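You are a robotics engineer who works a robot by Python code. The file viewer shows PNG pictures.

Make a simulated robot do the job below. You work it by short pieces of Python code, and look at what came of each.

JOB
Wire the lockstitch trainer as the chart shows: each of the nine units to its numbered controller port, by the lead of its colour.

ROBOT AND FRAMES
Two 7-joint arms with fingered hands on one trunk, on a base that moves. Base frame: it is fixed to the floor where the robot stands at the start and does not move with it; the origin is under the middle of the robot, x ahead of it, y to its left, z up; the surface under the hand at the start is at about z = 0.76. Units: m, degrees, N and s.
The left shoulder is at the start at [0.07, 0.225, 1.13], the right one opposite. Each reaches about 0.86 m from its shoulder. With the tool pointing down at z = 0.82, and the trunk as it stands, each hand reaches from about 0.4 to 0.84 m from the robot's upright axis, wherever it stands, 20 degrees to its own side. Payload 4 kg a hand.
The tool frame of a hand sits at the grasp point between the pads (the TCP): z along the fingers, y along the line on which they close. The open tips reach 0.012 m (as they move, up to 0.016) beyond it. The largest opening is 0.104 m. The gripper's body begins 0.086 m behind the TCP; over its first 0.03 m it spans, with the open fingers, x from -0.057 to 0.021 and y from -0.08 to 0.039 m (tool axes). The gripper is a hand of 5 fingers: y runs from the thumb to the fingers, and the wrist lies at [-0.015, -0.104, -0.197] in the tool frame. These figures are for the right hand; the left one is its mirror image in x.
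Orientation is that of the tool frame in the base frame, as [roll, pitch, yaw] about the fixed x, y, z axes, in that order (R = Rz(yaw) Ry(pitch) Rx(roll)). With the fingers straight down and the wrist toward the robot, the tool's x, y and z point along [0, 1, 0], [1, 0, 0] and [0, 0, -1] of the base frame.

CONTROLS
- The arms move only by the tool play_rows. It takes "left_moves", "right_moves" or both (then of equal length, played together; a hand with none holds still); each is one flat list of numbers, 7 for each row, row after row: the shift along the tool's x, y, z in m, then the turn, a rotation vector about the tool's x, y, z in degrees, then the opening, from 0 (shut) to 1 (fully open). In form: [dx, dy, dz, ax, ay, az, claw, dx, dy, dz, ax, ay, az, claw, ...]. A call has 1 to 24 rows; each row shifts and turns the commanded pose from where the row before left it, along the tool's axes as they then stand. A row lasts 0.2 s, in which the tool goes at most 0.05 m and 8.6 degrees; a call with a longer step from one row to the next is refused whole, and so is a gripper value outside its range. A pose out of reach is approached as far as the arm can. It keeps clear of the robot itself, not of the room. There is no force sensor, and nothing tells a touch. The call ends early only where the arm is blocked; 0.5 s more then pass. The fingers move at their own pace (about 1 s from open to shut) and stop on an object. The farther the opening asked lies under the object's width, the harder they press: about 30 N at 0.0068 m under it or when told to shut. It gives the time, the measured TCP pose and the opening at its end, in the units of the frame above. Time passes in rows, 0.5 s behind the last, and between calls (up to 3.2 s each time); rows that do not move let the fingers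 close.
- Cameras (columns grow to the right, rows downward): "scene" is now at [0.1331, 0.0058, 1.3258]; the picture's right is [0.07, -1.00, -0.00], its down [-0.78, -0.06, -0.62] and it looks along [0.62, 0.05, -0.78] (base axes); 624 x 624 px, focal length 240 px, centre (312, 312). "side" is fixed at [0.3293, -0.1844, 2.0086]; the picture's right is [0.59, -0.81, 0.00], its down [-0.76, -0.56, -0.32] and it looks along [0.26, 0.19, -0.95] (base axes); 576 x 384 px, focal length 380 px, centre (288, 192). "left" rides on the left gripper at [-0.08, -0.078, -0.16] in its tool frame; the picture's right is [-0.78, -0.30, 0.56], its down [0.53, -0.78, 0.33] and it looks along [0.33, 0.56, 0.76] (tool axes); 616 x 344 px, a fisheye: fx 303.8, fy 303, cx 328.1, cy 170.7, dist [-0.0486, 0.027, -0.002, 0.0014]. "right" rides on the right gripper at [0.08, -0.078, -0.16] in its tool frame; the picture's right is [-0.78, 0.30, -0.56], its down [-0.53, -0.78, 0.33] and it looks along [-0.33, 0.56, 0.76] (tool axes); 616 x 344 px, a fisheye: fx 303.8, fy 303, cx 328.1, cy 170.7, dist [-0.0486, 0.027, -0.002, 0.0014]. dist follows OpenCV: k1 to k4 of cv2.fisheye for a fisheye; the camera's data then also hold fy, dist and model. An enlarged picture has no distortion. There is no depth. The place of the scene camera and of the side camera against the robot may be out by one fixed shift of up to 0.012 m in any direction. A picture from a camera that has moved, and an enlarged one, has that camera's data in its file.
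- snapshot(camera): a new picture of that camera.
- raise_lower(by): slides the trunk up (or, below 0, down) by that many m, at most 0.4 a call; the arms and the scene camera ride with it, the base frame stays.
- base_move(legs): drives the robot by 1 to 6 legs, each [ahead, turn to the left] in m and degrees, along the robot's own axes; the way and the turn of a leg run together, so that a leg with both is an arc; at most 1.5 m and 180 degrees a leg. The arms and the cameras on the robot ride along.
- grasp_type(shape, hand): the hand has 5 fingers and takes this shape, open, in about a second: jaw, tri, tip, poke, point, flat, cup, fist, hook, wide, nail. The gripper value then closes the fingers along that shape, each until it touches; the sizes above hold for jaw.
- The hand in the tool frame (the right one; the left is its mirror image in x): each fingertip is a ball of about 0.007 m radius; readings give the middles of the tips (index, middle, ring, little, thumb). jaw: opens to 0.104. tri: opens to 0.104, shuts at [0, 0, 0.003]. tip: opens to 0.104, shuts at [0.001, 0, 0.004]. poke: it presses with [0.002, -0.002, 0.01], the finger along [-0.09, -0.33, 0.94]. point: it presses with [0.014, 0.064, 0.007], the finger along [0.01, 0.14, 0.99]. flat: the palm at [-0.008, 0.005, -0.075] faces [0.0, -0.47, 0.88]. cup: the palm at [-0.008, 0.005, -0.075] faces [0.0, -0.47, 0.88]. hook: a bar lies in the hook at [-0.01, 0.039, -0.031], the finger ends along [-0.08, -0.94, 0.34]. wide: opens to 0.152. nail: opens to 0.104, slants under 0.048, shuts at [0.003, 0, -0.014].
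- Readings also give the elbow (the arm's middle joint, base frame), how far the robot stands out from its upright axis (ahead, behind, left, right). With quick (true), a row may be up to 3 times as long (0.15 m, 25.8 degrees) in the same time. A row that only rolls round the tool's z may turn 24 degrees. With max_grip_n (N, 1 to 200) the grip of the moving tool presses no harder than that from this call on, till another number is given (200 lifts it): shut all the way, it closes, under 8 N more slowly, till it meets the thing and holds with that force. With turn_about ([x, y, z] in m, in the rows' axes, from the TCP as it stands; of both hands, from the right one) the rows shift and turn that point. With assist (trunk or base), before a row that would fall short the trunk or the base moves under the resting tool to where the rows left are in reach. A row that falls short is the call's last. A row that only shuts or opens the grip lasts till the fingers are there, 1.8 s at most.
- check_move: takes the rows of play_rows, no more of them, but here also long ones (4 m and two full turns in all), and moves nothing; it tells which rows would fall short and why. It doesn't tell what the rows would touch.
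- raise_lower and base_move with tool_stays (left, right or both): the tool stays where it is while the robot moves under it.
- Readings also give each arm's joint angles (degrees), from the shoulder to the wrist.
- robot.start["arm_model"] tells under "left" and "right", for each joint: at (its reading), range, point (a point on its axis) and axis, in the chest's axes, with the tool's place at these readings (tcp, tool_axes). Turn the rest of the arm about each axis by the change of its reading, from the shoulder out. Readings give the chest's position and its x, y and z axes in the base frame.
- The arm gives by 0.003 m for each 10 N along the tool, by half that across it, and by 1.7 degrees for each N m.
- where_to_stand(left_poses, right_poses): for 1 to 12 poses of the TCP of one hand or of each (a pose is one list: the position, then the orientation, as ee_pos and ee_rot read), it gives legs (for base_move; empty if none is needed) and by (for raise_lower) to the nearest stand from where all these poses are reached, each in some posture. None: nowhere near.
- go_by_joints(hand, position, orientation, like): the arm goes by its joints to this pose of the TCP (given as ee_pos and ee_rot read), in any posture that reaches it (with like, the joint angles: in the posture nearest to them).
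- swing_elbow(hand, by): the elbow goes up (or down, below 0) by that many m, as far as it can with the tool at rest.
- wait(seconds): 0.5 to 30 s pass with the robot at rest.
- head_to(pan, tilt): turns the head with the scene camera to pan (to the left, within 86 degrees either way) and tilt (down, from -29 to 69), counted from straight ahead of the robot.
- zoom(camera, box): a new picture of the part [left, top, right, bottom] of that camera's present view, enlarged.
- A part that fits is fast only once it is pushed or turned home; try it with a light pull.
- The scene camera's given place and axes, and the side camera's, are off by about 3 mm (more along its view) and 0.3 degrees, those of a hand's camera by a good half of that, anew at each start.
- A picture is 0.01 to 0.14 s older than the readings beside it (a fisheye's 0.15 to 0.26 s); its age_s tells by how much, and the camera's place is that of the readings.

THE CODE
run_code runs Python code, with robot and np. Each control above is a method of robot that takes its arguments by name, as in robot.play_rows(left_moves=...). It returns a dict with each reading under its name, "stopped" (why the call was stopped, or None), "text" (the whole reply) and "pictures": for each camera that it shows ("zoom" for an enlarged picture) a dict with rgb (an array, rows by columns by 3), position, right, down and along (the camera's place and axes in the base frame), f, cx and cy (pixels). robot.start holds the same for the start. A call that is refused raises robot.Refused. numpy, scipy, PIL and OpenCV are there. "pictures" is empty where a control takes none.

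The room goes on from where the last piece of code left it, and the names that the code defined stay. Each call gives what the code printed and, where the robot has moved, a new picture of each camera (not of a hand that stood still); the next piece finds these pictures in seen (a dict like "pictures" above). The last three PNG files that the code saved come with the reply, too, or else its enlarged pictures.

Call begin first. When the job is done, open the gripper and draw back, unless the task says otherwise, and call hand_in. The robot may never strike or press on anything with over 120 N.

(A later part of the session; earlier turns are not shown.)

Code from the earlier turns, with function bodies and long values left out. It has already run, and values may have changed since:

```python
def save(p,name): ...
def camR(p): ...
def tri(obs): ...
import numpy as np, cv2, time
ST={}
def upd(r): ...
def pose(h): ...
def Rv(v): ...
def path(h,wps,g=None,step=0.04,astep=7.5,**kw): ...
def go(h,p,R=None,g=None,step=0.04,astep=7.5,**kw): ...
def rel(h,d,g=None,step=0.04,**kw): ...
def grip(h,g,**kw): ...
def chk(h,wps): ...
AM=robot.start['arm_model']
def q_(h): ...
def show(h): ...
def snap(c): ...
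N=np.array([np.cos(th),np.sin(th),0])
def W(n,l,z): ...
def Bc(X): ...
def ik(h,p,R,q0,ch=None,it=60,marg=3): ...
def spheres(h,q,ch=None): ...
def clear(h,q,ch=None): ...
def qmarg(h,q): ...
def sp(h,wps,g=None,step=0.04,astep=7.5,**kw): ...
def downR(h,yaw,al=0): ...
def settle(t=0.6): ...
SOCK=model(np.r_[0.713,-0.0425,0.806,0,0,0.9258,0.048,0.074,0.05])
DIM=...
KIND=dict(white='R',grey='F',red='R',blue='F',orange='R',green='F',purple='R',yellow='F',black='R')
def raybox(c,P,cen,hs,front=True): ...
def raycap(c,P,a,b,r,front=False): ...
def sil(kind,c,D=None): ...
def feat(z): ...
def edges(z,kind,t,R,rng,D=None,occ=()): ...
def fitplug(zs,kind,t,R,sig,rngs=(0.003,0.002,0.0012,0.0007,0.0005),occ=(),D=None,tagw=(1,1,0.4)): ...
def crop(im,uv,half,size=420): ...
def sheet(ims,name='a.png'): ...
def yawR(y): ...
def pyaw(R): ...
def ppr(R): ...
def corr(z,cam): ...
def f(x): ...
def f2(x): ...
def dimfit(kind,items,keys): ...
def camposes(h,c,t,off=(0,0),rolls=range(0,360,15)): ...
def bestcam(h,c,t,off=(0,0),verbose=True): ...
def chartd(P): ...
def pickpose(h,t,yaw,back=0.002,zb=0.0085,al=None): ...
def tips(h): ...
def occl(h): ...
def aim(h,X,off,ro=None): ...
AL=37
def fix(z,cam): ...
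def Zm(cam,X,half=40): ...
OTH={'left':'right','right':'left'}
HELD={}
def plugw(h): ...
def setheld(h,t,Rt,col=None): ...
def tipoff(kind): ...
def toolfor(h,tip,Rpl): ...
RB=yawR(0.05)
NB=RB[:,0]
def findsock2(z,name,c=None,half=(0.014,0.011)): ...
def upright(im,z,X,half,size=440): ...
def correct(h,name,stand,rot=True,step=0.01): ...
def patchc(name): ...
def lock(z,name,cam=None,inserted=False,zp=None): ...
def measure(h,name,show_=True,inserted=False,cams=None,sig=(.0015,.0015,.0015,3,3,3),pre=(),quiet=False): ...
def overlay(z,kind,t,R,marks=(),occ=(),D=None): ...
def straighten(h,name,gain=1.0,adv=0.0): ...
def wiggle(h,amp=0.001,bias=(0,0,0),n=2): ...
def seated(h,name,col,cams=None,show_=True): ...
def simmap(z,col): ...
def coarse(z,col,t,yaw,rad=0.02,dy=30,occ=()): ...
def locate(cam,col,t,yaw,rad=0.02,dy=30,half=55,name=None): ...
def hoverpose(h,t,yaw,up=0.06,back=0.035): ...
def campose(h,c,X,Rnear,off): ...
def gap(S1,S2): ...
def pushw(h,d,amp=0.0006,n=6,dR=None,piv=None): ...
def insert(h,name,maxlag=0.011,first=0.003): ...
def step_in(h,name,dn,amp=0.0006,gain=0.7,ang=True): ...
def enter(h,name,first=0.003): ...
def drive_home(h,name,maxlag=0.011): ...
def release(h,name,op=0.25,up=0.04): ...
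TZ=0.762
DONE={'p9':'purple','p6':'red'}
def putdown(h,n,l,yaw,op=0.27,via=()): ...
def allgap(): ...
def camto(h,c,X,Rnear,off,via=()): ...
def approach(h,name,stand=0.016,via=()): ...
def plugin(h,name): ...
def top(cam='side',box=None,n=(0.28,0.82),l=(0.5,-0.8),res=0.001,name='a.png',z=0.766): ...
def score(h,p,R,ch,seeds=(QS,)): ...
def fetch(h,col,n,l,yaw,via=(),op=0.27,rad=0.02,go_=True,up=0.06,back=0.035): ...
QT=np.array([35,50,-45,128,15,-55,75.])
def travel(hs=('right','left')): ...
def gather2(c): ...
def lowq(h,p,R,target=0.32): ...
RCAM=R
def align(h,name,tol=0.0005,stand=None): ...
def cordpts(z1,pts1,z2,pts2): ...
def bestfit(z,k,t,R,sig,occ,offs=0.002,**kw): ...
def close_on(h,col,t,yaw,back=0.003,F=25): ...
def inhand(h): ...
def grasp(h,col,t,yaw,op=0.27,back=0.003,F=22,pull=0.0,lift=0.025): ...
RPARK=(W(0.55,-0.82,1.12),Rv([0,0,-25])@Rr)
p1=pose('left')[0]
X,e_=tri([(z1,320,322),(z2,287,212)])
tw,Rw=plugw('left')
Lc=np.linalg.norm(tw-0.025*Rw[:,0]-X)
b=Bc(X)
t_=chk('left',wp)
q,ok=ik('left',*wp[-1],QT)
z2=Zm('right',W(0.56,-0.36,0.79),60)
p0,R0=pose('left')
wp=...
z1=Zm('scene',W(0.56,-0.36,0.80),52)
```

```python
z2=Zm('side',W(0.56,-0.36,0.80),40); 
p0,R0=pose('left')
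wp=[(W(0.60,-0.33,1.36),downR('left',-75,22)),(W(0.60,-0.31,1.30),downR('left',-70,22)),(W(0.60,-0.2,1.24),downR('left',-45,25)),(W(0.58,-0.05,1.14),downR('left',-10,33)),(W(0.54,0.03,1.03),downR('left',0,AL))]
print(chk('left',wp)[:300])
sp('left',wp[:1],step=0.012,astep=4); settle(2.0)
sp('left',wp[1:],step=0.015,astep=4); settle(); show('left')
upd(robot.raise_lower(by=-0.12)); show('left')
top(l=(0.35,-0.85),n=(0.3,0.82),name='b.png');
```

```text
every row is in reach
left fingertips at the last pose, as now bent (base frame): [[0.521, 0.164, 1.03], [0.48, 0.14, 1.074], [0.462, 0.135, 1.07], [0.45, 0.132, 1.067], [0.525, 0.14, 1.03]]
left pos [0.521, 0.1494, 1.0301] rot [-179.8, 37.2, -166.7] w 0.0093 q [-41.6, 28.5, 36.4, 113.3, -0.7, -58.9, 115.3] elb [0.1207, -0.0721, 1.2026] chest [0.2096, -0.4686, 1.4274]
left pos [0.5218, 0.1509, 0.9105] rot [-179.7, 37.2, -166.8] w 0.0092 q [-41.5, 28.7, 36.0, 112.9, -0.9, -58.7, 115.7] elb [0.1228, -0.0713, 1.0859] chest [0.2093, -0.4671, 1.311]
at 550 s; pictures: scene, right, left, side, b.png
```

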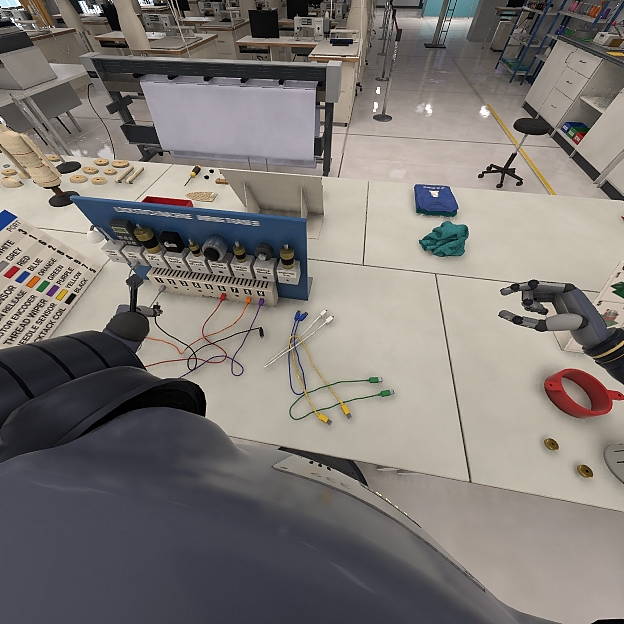

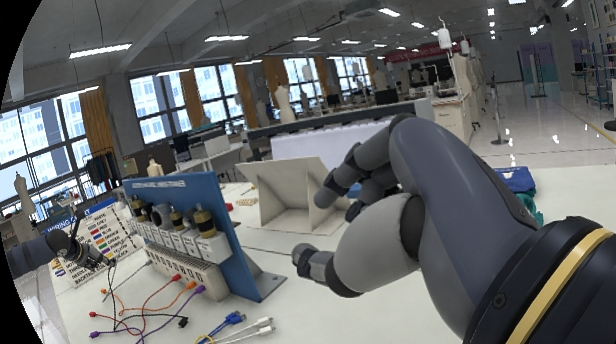

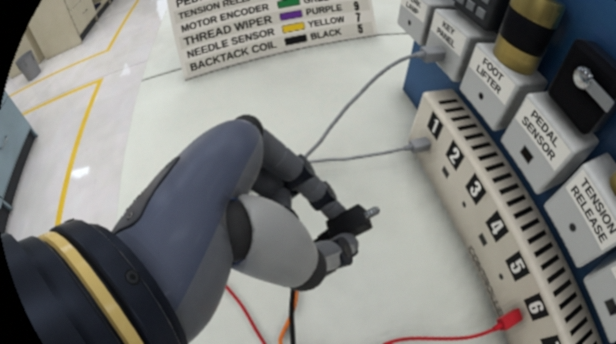

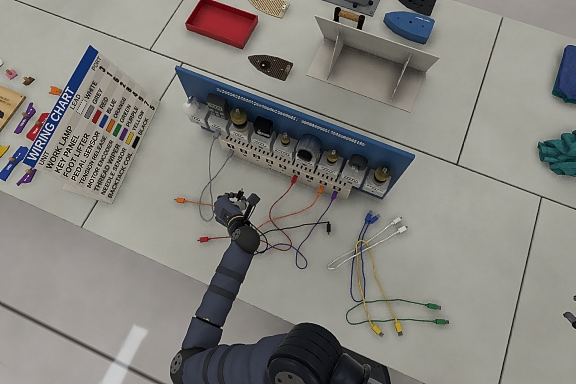

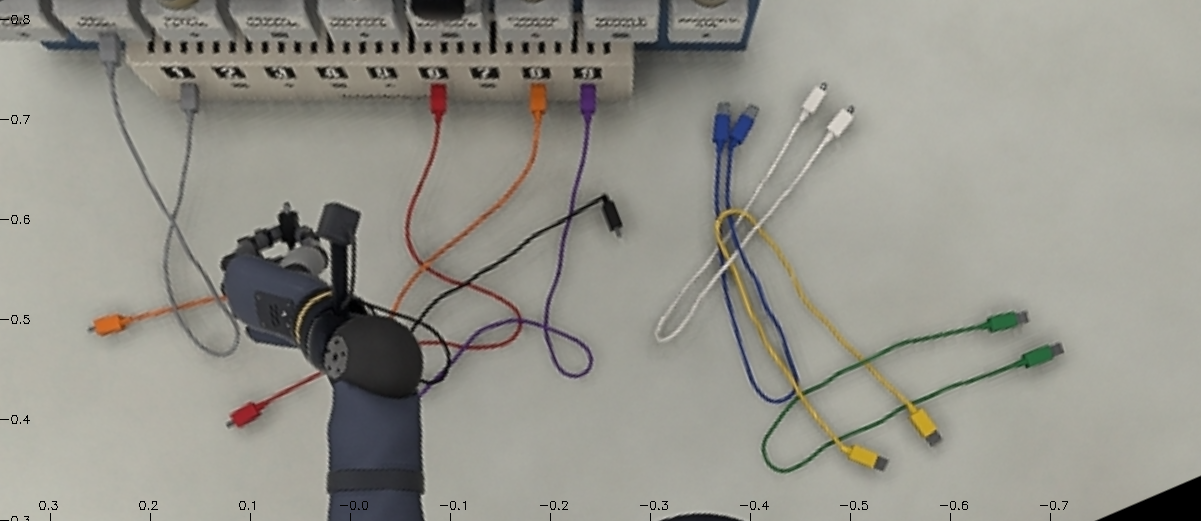

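```python
im=inhand('left')
approach('left','p5',0.016)
camto('right',(0.45,-0.56,0.96),SOCK['p5'],RCAM,(-60,-30),via=[W(0,-0.12,0.12)]); show('right')
okA=align('left','p5',tol=0.0006); print(okA)
if okA: print(plugin('left','p5'),DONE)
```

```text
held w 0.0092 inhand [-5.3 -0.8  8.1] [-0.9 -2.3 -0.3] [(9, 54)]
left pos [0.6562, 0.1089, 0.8096] rot [179.7, 39.4, -166.1] w 0.0096 q [-11.5, 24.0, 16.0, 86.9, -22.0, -54.9, 123.3] elb [0.2576, -0.1047, 1.0117] chest [0.2094, -0.4676, 1.307]
 cam gap 0.214 [0.925 0.134 0.082] True
 now 0.212 [0.924 0.135 0.08 ]
right pos [0.6202, -0.2871, 0.855] rot [138.2, -47.9, 160.8] w 0.0279 q [51.0, 6.7, -112.0, 62.1, 44.5, 31.0, 61.6] elb [0.5195, -0.7271, 1.0939] chest [0.2101, -0.4679, 1.3058]
p5 tip(n,l,z)mm [-19.88  -0.47   7.32] ypr [1.5 3.9 0.5] inl [(14, 55), (17, 50)] lock [0.94, 0.94] inhand [-6.6 -2.   2.7]
POOR FIT
False
at 557 s; pictures: scene, right, left, side, a.png
```

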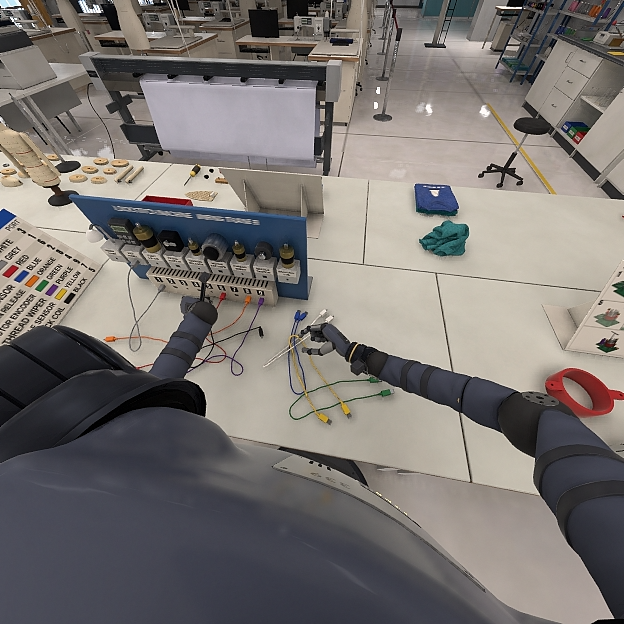

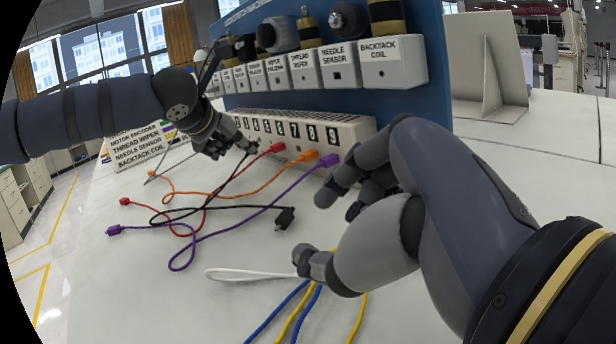

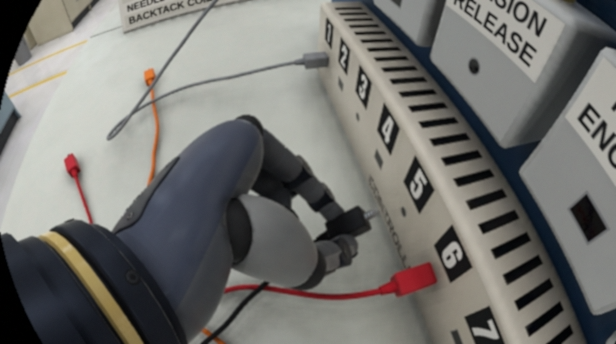

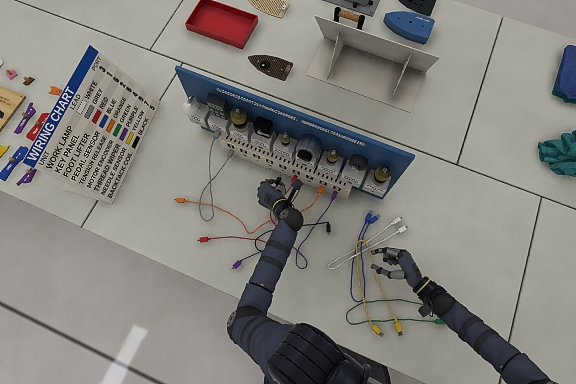

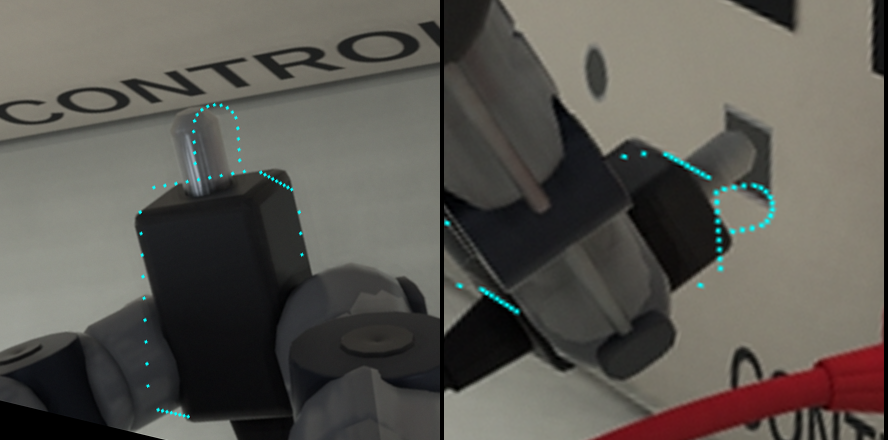

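```python
def regrasp(h,n,l,yaw=0,col=None):
    col=col or HELD[h]['col']; p,R=pickpose(h,W(n,l,0),yaw); p0,R0=pose(h)
    sp(h,[(p0-0.03*NB+[0,0,0.015],R0),(p+[0,0,0.04],R),(p+[0,0,0.012],R)],step=0.02); go(h,p+[0,0,0.003],R,step=0.003)
    grip(h,0.3); rel(h,[0,0,0.03],step=0.01)
    return fetch(h,col,n,l,yaw,up=0.07,back=0.045)
ok,t,y=regrasp('left',0.625,0.02,0); print(ok)
```

```text
locate black score 0.62 [0.6313 0.0201 0.7682] [35.6 -0.5  0.5] [(59, 68)]
 refit [ 0.8 -1.2 -0. ] [34.9 -0.6  0.1] [(42, 55)]
 held w 0.0099 inhand [-3.2 -1.3  7.1] [36.1 -1.5 -0.3] [(44, 48)]
  w1 0.0089 [-0.0007, 0.0118, 0.0037] [-0.0019, -0.0142, 0.0024]
True
at 572 s; pictures: scene, left, side, a.png
```

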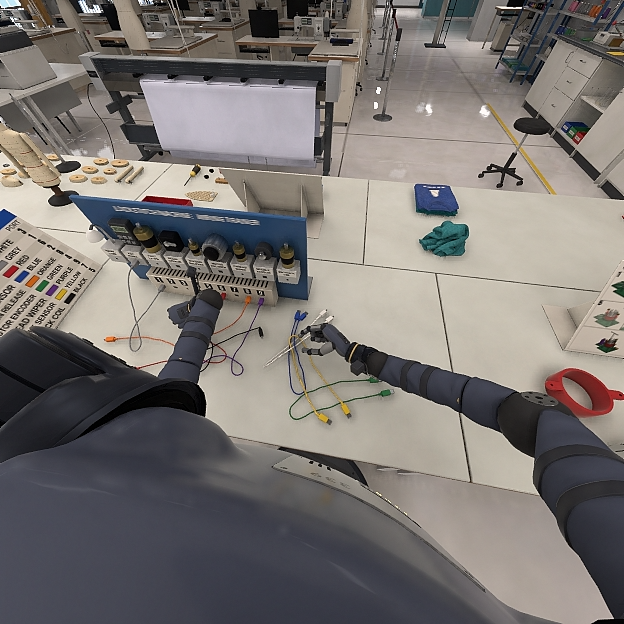

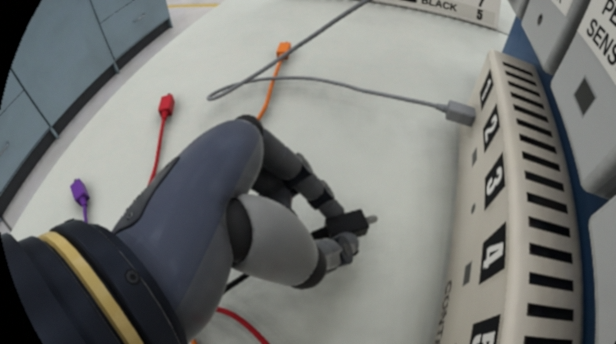

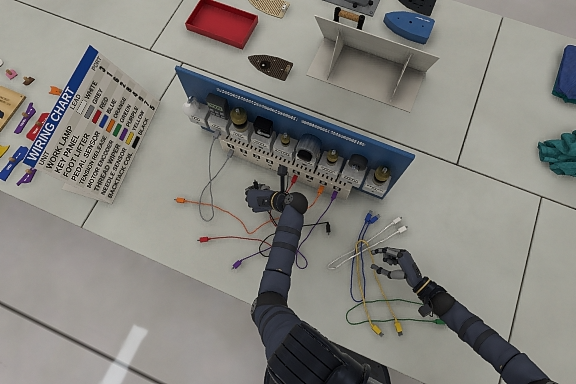

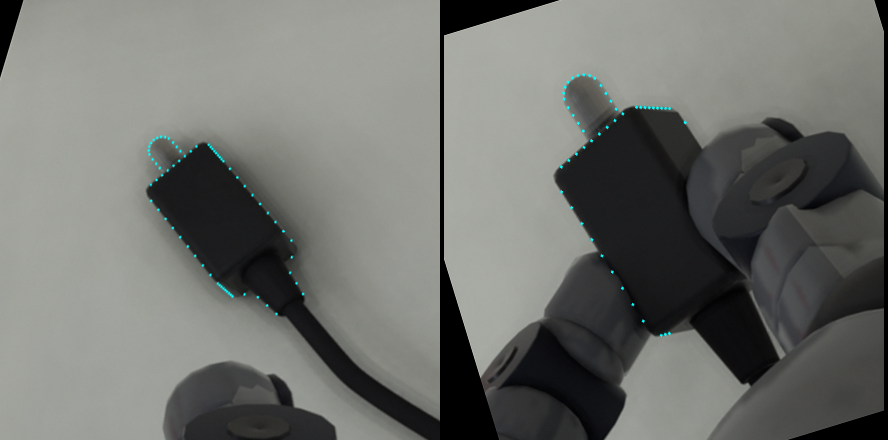

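```python
p0,R0=pose('left'); approach('left','p5',0.016,via=[(p0+W(-0.01,-0.01,0.03),downR('left',10,AL))])
okA=align('left','p5',tol=0.0006); print(okA)
if okA: print(plugin('left','p5'),DONE)
```

```text
left pos [0.6612, 0.1094, 0.8083] rot [179.3, 38.6, -168.4] w 0.0099 q [-11.6, 25.6, 15.1, 86.5, -20.2, -54.2, 121.9] elb [0.257, -0.0991, 1.0129] chest [0.2094, -0.4677, 1.3071]
p5 tip(n,l,z)mm [-14.94  -0.47  -0.02] ypr [ 0.8 -1.1 -0.1] inl [(32, 44), (51, 53)] lock [0.94, 0.93] inhand [-3.5 -1.6  6.2]
p5 tip(n,l,z)mm [-6.73  0.29 -0.01] ypr [-0.4 -0.   0.1] inl [(30, 45), (51, 53)] lock [0.95, 0.94] inhand [-3.4 -1.4  6.8]
True
p5 tip(n,l,z)mm [1.44 0.12 0.12] ypr [-1.1 -1.8  0.7] inl [(34, 46), (42, 53)] lock [0.99, 1.0] inhand [-2.6 -1.4  7. ]
p5 tip(n,l,z)mm [4.15 0.03 0.12] ypr [-1.8 -0.5  0.6] inl [(25, 45), (34, 52)] lock [1.0, 0.99] inhand [-2.3 -1.5  5.3]
   cmd 8.0 lag 3.8 [0.2081, -0.4678, 1.3083]
p5 tip(n,l,z)mm [5.22 0.13 0.1 ] ypr [-2.  -0.4  1.3] inl [(26, 49), (35, 53)] lock [0.99, 0.99] inhand [-1.3 -1.2  6.3]
   cmd 13.0 lag 7.8 [0.2082, -0.4687, 1.3075]
p5 tip(n,l,z)mm [9.74 0.12 0.11] ypr [ 0.9 -0.2  0.7] inl [(20, 45), (32, 50)] lock [0.99, 0.99] inhand [-2.1 -1.9  5. ]
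   cmd 16.2 lag 6.5 [0.2081, -0.4688, 1.3075]
 spring [ 0.7  0.1 -1.5]
SEATED? p5 black front(n,l,z)mm [-0.17  0.    0.1 ] [ 0.9 -0.1 -0.7] [(46, 68), (47, 65)] [0.99, 1.0]
True {'p9': 'purple', 'p6': 'red', 'p8': 'orange', 'p1': 'grey', 'u2': 'grey', 'p5': 'black'}
at 589 s; pictures: scene, left, side, a.png
```

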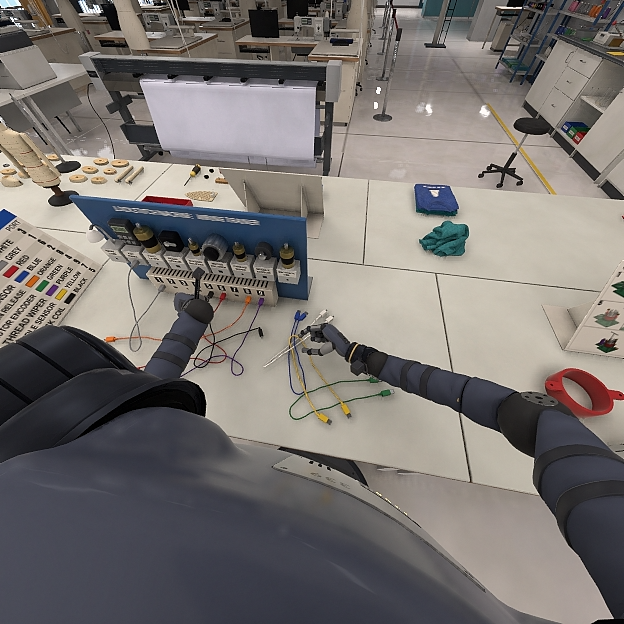

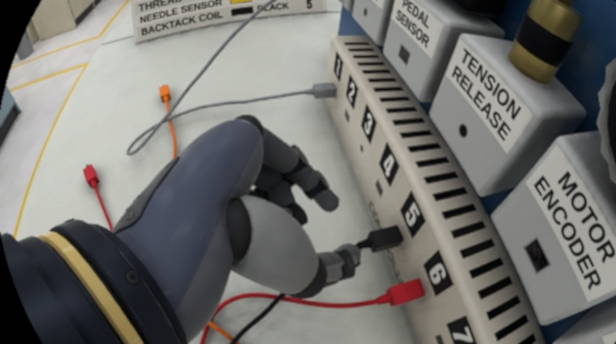

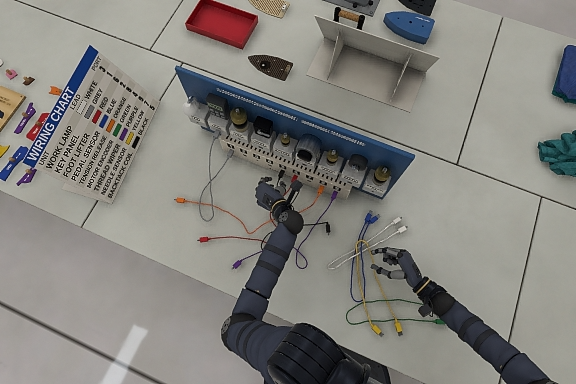

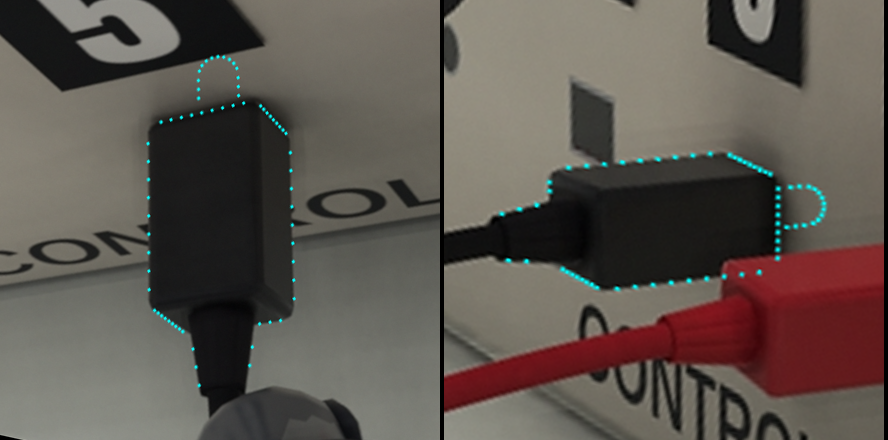

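```python
p0,R0=pose('left'); sp('left',[(p0+W(-0.06,0.02,0.06),R0)])
def park(): sp('right',[(pose('right')[0]+W(0,-0.12,0.12),pose('right')[1]),RPARK])
park(); upd(robot.head_to(pan=12,tilt=60)); settle()
z1=Zm('scene',W(0.60,-0.40,0.768),52); z2=Zm('scene',W(0.43,-0.52,0.768),60); sheet([z1['rgb'],z2['rgb']])
top(l=(0.0,-0.8),n=(0.3,0.8),res=0.0008,name='b.png');
```

```text
at 595 s; pictures: scene, right, left, side, a.png, b.png
```

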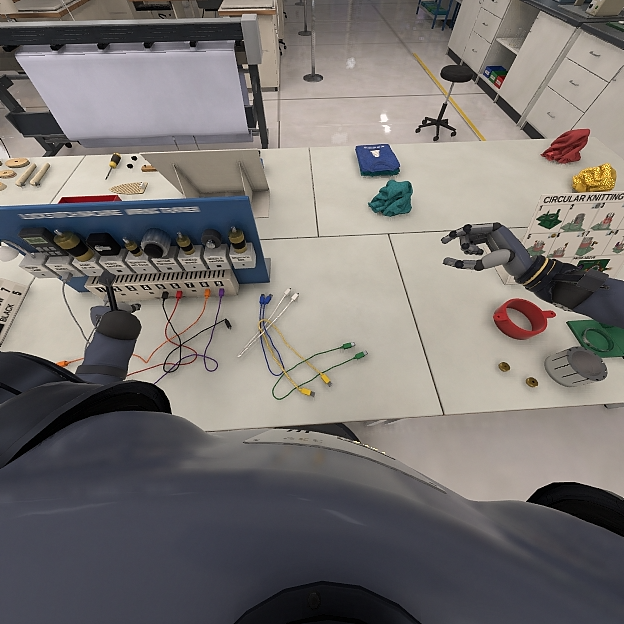

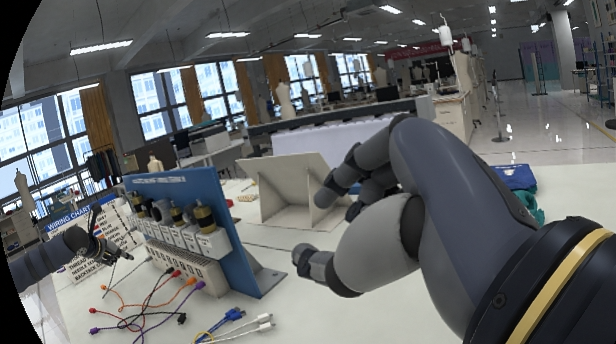

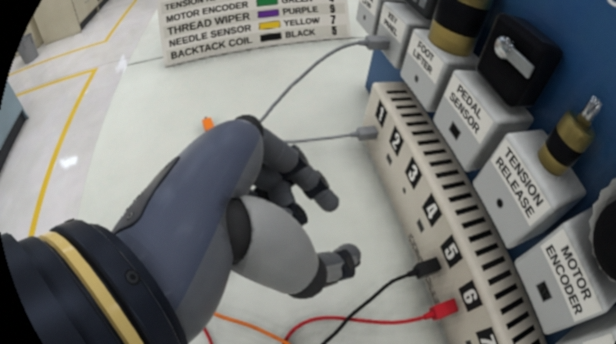

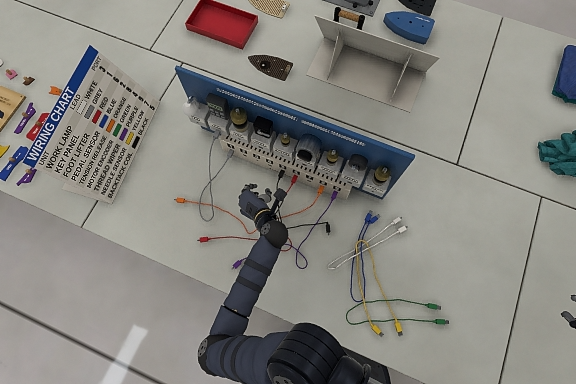

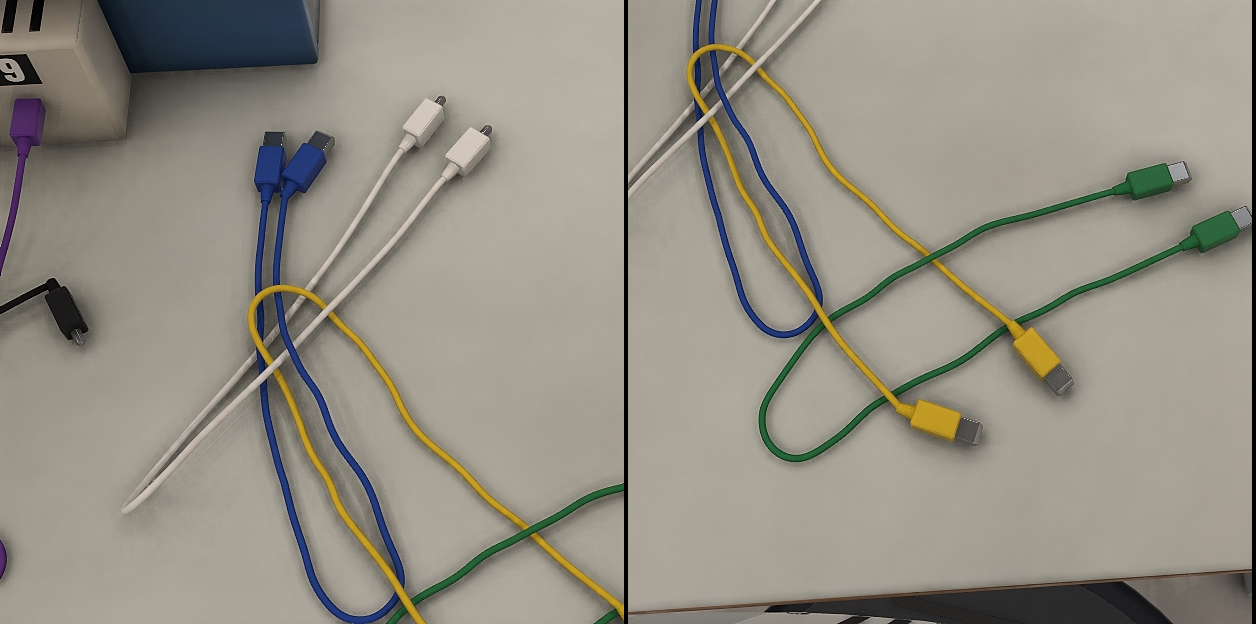

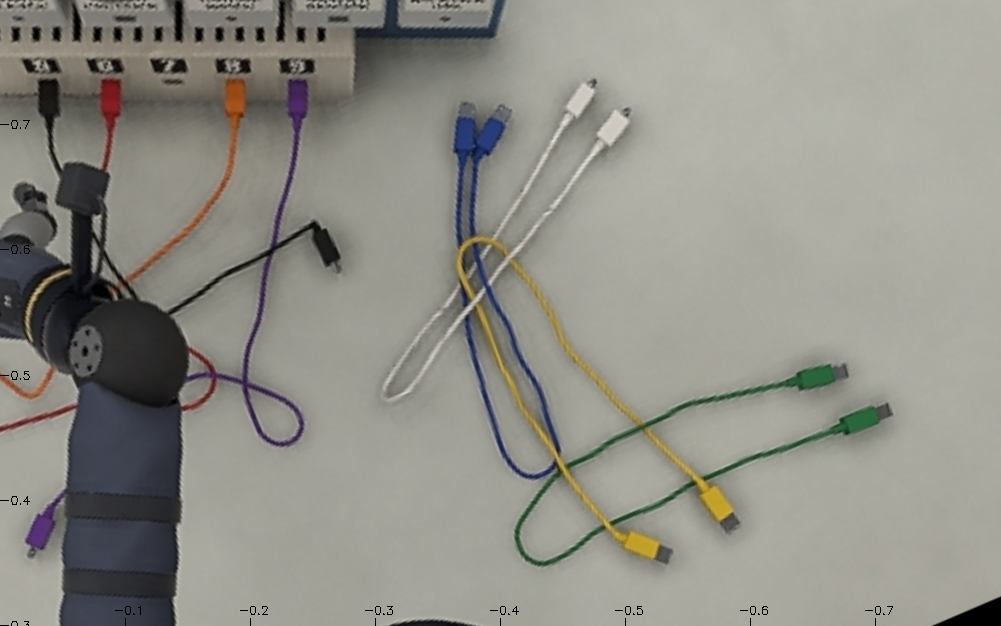

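```python
MODE=dict(al=37,rev=False)
def pickpose(h,t,yaw,back=0.002,zb=0.0085,al=None):
    hy=yaw+(180 if MODE['rev'] else 0); R=downR(h,hy,MODE['al'] if al is None else al); d=Rv([0,0,yaw])@N; c=np.array([t[0],t[1],TZ+zb])-back*d
    return c-R@np.array([0.001*(1 if h=='right' else -1),0,0.0034]),R
def hoverpose(h,t,yaw,up=0.07,back=0.045):
    p,R=pickpose(h,t,yaw); hy=yaw+(180 if MODE['rev'] else 0); return p+[0,0,up]-back*(Rv([0,0,hy])@N),R
def safe(h,p,R):
    q,ok=ik(h,p,R,q_(h)); c=clear(h,q); o=OTH[h]
    g=gap(np.vstack([spheres(h,q),np.r_[p,.02]]),np.vstack([spheres(o,q_(o)),np.r_[pose(o)[0],.03]]))
    if c[1]<0.004 or c[0]<0.02 or g<0.03: raise RuntimeError(f'unsafe {c} {g}')
def hover(h,col,n,l,yaw,al=37,rev=False,via=(),op=0.27,rad=0.02,dy=30,up=0.07,back=0.045):
    MODE.update(al=al,rev=rev); t0=W(n,l,TZ+0.006); p,R=hoverpose(h,t0,yaw,up,back); safe(h,p,R); safe(h,*pickpose(h,t0,yaw))
    sp(h,list(via)+[(p,R)],g=op); settle()
    t,y,im,qq=locate(h,col,t0,yaw,rad=rad,dy=dy); y=yaw+(y-yaw+180)%360-180; sheet([im]); return t,y,im,(qq[0]>0.4 and qq[1]>0.55)
t,y,im,good=hover('left','black',0.60,-0.26,-160,al=27,rev=True,via=[(W(0.55,-0.18,0.89),downR('left',10,30))]); show('left')
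z=Zm('left',t,55); sheet([im,z['rgb']])
```

```text
locate black score 0.53 [ 0.5962 -0.2569  0.7683] [-149.5   -0.1    0.1] [(26, 68)]
left pos [0.6051, -0.1405, 0.8434] rot [179.9, 26.7, -147.1] w 0.0281 q [-6.9, 0.8, -5.2, 107.2, -45.2, -104.3, 129.8] elb [0.2688, -0.2406, 0.9787] chest [0.2092, -0.4684, 1.3078]
at 598 s; pictures: scene, left, side, a.png
```

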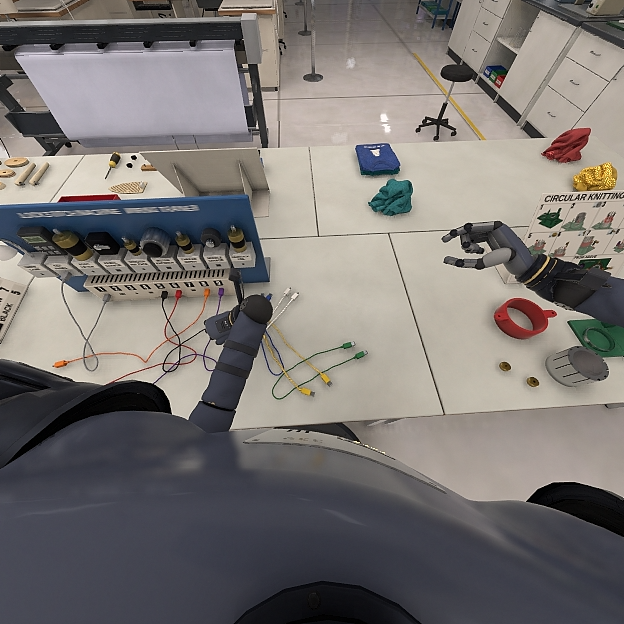

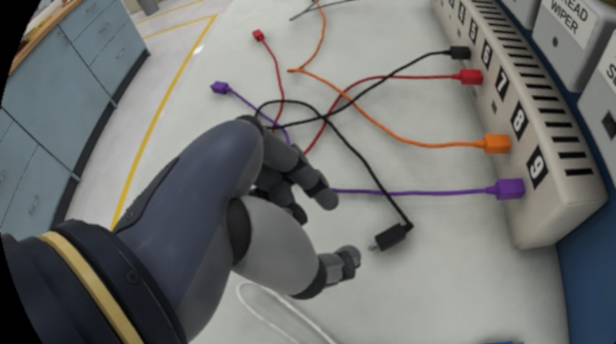

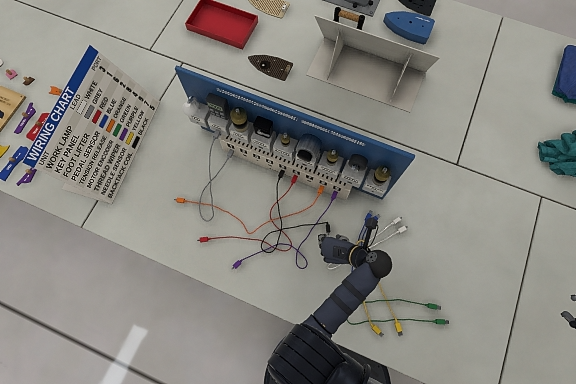

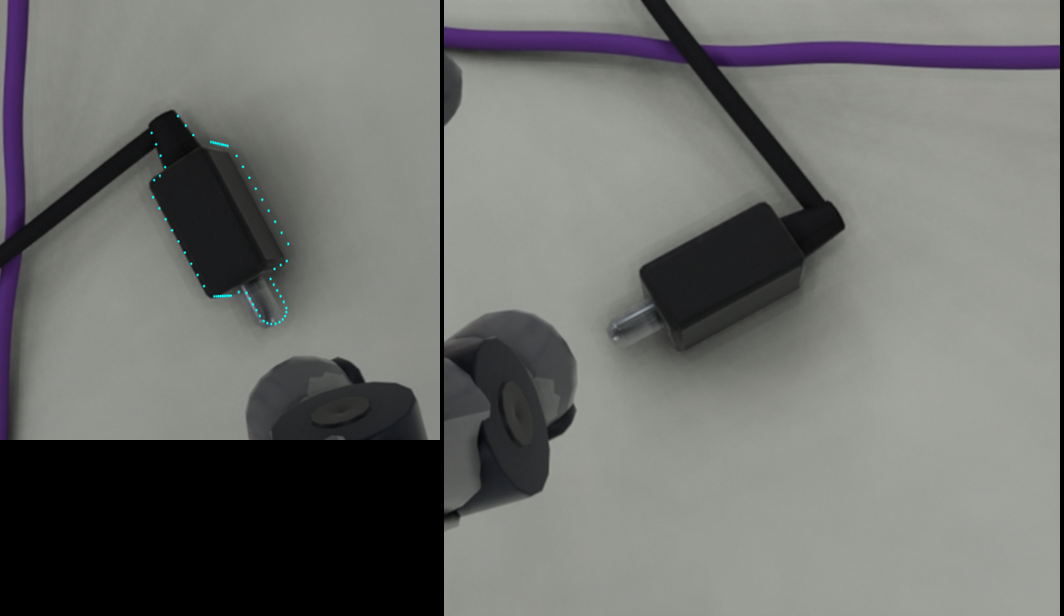

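```python
import inspect
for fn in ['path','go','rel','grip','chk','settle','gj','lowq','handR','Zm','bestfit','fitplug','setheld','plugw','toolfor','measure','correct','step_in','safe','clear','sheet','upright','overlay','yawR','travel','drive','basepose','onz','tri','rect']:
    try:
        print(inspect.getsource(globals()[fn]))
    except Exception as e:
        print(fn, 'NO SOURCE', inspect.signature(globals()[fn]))
im=top(n=(0.28,0.80),l=(0.35,-0.80),name='a.png')
save(snap('left')['rgb'],'b.png'); save(snap('scene')['rgb'],'c.png')
```

```text
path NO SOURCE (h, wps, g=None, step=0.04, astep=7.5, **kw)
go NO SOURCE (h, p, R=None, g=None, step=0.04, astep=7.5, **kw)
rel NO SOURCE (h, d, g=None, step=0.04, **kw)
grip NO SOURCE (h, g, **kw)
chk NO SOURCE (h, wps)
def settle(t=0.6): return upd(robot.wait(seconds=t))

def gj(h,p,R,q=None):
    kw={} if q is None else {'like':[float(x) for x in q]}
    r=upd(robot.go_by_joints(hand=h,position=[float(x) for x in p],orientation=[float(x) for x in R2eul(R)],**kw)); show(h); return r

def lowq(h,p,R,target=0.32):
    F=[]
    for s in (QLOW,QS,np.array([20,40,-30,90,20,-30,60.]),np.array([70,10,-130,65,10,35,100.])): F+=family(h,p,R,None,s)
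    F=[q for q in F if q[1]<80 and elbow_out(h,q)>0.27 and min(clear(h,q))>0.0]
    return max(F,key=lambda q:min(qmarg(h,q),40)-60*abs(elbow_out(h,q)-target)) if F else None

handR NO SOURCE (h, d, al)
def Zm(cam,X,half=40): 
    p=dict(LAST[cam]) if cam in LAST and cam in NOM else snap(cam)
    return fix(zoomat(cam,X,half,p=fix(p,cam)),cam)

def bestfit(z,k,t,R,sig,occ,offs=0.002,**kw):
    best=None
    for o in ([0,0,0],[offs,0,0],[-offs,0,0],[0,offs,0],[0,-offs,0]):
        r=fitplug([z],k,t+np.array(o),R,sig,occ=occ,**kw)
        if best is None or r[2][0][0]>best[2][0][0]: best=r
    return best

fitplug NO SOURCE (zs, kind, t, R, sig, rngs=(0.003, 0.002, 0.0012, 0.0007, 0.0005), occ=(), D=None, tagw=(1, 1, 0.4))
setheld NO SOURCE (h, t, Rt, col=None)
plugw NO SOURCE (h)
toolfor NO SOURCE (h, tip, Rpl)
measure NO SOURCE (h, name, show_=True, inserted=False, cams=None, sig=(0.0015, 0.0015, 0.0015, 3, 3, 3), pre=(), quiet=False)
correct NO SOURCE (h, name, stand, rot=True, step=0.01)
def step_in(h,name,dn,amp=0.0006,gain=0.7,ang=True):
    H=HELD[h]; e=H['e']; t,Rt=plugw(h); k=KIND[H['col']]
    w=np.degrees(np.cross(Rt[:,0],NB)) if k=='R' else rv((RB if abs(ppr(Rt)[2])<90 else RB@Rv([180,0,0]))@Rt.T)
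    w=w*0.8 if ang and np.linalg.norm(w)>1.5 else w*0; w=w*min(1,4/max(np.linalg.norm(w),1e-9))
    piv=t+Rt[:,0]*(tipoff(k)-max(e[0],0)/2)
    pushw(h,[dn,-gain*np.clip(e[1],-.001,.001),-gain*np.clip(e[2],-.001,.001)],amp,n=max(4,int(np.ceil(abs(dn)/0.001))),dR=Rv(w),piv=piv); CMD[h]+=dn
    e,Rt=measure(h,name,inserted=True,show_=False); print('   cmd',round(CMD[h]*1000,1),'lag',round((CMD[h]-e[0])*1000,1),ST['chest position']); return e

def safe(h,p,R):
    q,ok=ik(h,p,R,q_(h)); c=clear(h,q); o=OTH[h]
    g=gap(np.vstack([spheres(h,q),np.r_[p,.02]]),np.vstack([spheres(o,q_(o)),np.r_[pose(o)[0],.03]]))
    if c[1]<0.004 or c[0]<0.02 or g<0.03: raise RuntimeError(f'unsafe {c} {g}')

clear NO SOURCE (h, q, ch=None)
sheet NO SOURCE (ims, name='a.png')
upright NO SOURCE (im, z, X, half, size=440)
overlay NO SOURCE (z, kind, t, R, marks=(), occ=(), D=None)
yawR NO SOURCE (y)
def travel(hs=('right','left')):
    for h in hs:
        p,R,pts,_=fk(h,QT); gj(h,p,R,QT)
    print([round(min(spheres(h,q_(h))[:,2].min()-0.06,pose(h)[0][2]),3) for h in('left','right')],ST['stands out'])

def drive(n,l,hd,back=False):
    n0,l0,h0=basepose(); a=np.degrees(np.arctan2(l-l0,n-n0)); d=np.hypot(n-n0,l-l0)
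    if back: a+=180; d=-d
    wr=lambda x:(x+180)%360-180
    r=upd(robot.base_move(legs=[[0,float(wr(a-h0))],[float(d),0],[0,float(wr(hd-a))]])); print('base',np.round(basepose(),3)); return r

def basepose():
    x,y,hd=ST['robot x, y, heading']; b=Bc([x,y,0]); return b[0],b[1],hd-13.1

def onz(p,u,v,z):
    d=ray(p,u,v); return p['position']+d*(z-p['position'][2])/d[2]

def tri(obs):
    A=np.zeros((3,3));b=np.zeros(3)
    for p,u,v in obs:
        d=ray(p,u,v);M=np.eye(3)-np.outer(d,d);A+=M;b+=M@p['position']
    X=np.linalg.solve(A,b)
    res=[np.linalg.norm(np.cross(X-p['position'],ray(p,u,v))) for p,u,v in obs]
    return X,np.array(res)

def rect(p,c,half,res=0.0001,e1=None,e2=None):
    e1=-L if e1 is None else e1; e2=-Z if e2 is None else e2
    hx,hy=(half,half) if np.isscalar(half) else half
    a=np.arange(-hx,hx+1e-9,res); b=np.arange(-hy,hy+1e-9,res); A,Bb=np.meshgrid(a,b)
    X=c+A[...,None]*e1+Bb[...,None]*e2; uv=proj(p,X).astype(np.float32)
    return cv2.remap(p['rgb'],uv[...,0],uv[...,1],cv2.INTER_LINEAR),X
at 598 s; pictures: a.png, b.png, c.png
```

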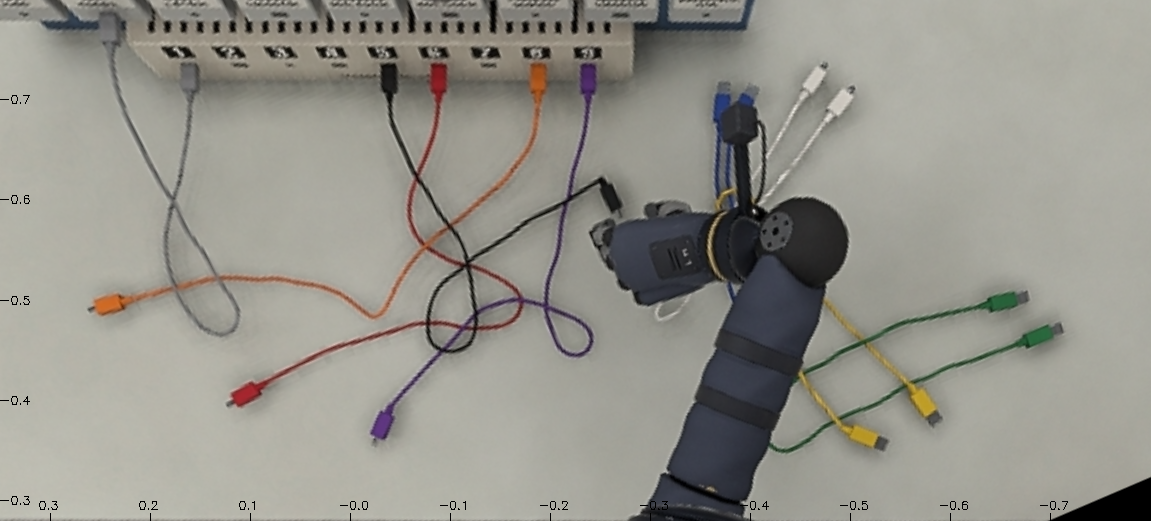

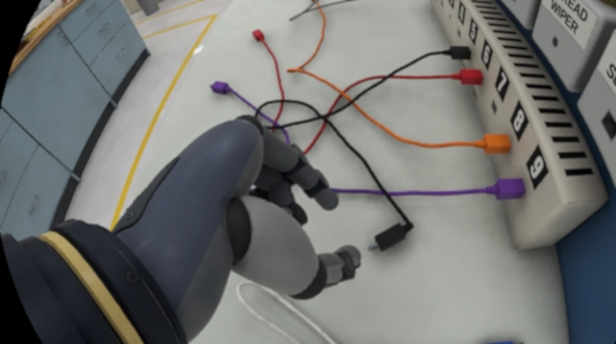

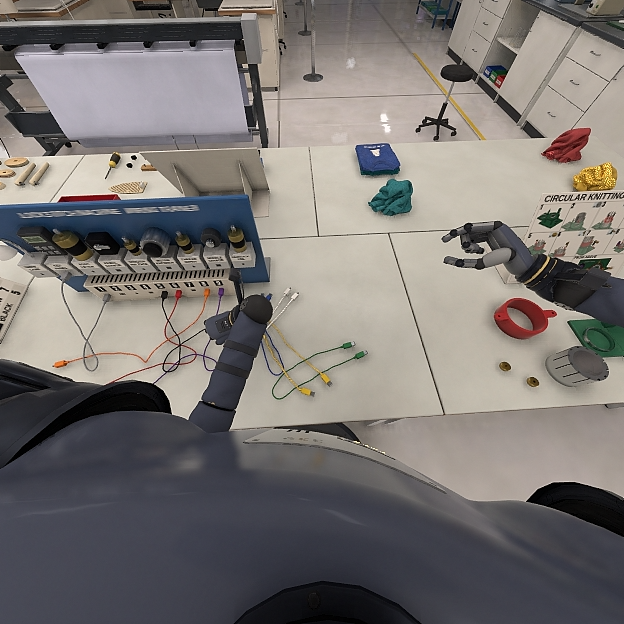

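```python
h='left'
z=Zm(h,t,45)
t0=np.array([t[0],t[1],TZ+0.0073])
t2,R2,q=bestfit(z,'R',t0,yawR(y)@Rv([90,0,0]),[.002,.002,.0005,5,2,5],occl(h))
print(Bc(t2),ppr(R2),q)
im=upright(overlay(z,'R',t2,R2,occ=occl(h)),z,t2,0.035*z['f']/(camR(z)[:,2]@(t2-z['position'])))
zs=Zm('side',t2,20); im2=overlay(zs,'R',t2,R2)
sheet([im,cv2.resize(im2,(440,440))])
show('left'); print(ST['left_fingertips'])
```

```text
[ 0.5957 -0.2566  0.7692] [-150.9    0.7   91. ] [(51, 66)]
left pos [0.6051, -0.1405, 0.8434] rot [179.9, 26.7, -147.1] w 0.0281 q [-6.9, 0.8, -5.2, 107.2, -45.2, -104.3, 129.8] elb [0.2688, -0.2406, 0.9787] chest [0.2092, -0.4684, 1.3078]
[[0.0, 0.0207, 0.0043], [0.0082, -0.0042, -0.047], [0.0246, -0.0068, -0.0556], [0.0369, -0.0075, -0.0624], [-0.0004, -0.0223, 0.0028]]
at 598 s; pictures: a.png
```

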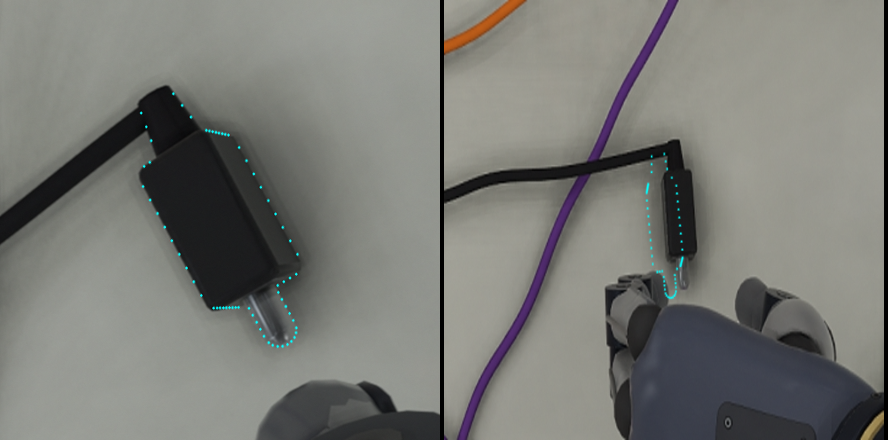

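```python
print(yawR(30), RB)
MODE['roll']=0
def yawR(y): return Rv([0,0,y])@RB@Rv([MODE.get('roll',0),0,0])
print(yawR(30))
MODE['roll']=90
ok,im=grasp('left','black',t2,-150.9,op=0.27)
print(ok); sheet([im]); save(snap('left')['rgb'],'b.png')
```

```text
[[ 0.7302 -0.6833  0.    ]
 [ 0.6833  0.7302  0.    ]
 [ 0.      0.      1.    ]] [[ 0.9738 -0.2275  0.    ]
 [ 0.2275  0.9738  0.    ]
 [ 0.      0.      1.    ]]
[[ 0.7296 -0.6839  0.    ]
 [ 0.6839  0.7296  0.    ]
 [ 0.      0.      1.    ]]
 refit [-0.6 -1.7 -0. ] [-151.     0.1   90. ] [(19, 28)]
 held w 0.0054 inhand [ 2.2 -2.   3.9] [-152.     0.5   89.9] [(14, 24)]
  w1 0.0049 [-0.0024, 0.0093, 0.0048] [-0.0013, -0.0135, 0.0032]
True
at 605 s; pictures: scene, left, side, a.png, b.png
```

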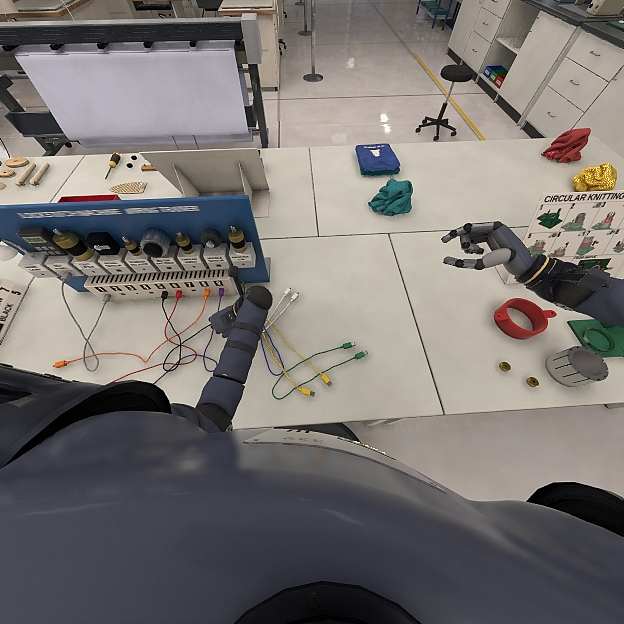

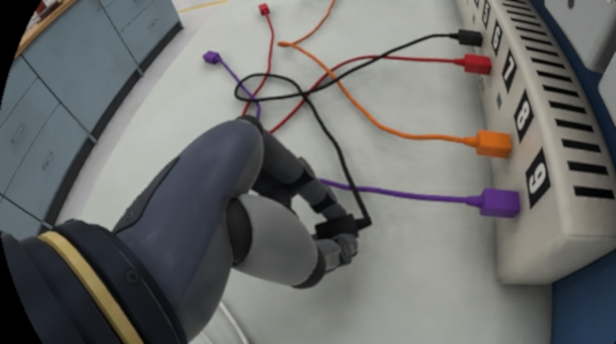

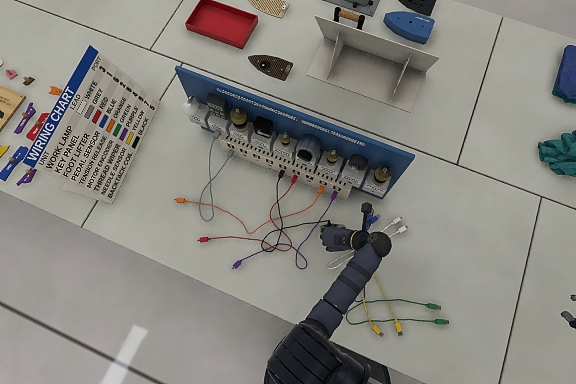

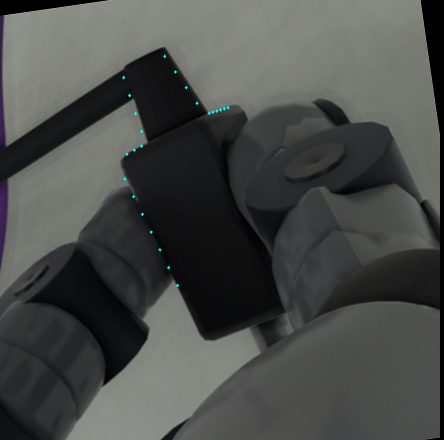

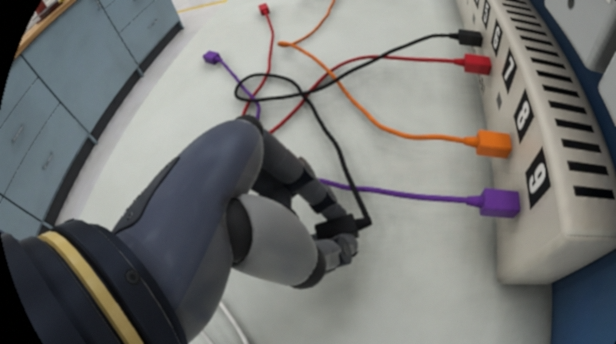

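```python
h='left'
def pdpose(h,n,l,yaw,z=None):
    k=KIND[HELD[h]['col']]; H=HELD[h]; R=yawR(yaw)@H['R'].T; t=W(n,l,TZ+DIM[k]['H']/2+0.0012 if z is None else z); return t-R@H['t'],R
for yw in (-150,-165,-180,-195):
    p,R=pdpose(h,0.35,-0.105,yw); q,ok=ik(h,p,R,q_(h)); print(yw,ok,np.round(q),round(qmarg(h,q)),np.round(clear(h,q),3), chk(h,[pdpose(h,0.5,-0.17,-155,0.84),(p,R)])[:80])
print(AM['left']['range'])
```

```text
-150 True [-44.   4.  12. 114. -33. -81. 148.] 22 [0.562 0.291 0.024] every row is in reach
left fingertips at the last pose, as now bent (base frame)
-165 True [-51.   9.   9. 115. -34. -70. 146.] 15 [0.55  0.31  0.024] every row is in reach
left fingertips at the last pose, as now bent (base frame)
-180 True [-57.  14.   9. 115. -36. -58. 144.] 9 [0.539 0.329 0.024] every row is in reach
left fingertips at the last pose, as now bent (base frame)
-195 True [-63.  18.  10. 113. -39. -44. 142.] 3 [0.528 0.349 0.024] every row is in reach
left fingertips at the last pose, as now bent (base frame)
[[-66.0, 170.0], [-23.0, 147.0], [-147.0, 147.0], [2.0, 144.0], [-164.0, 164.0], [-115.0, 115.0], [-172.0, 172.0]]
at 605 s; pictures: scene, side
```

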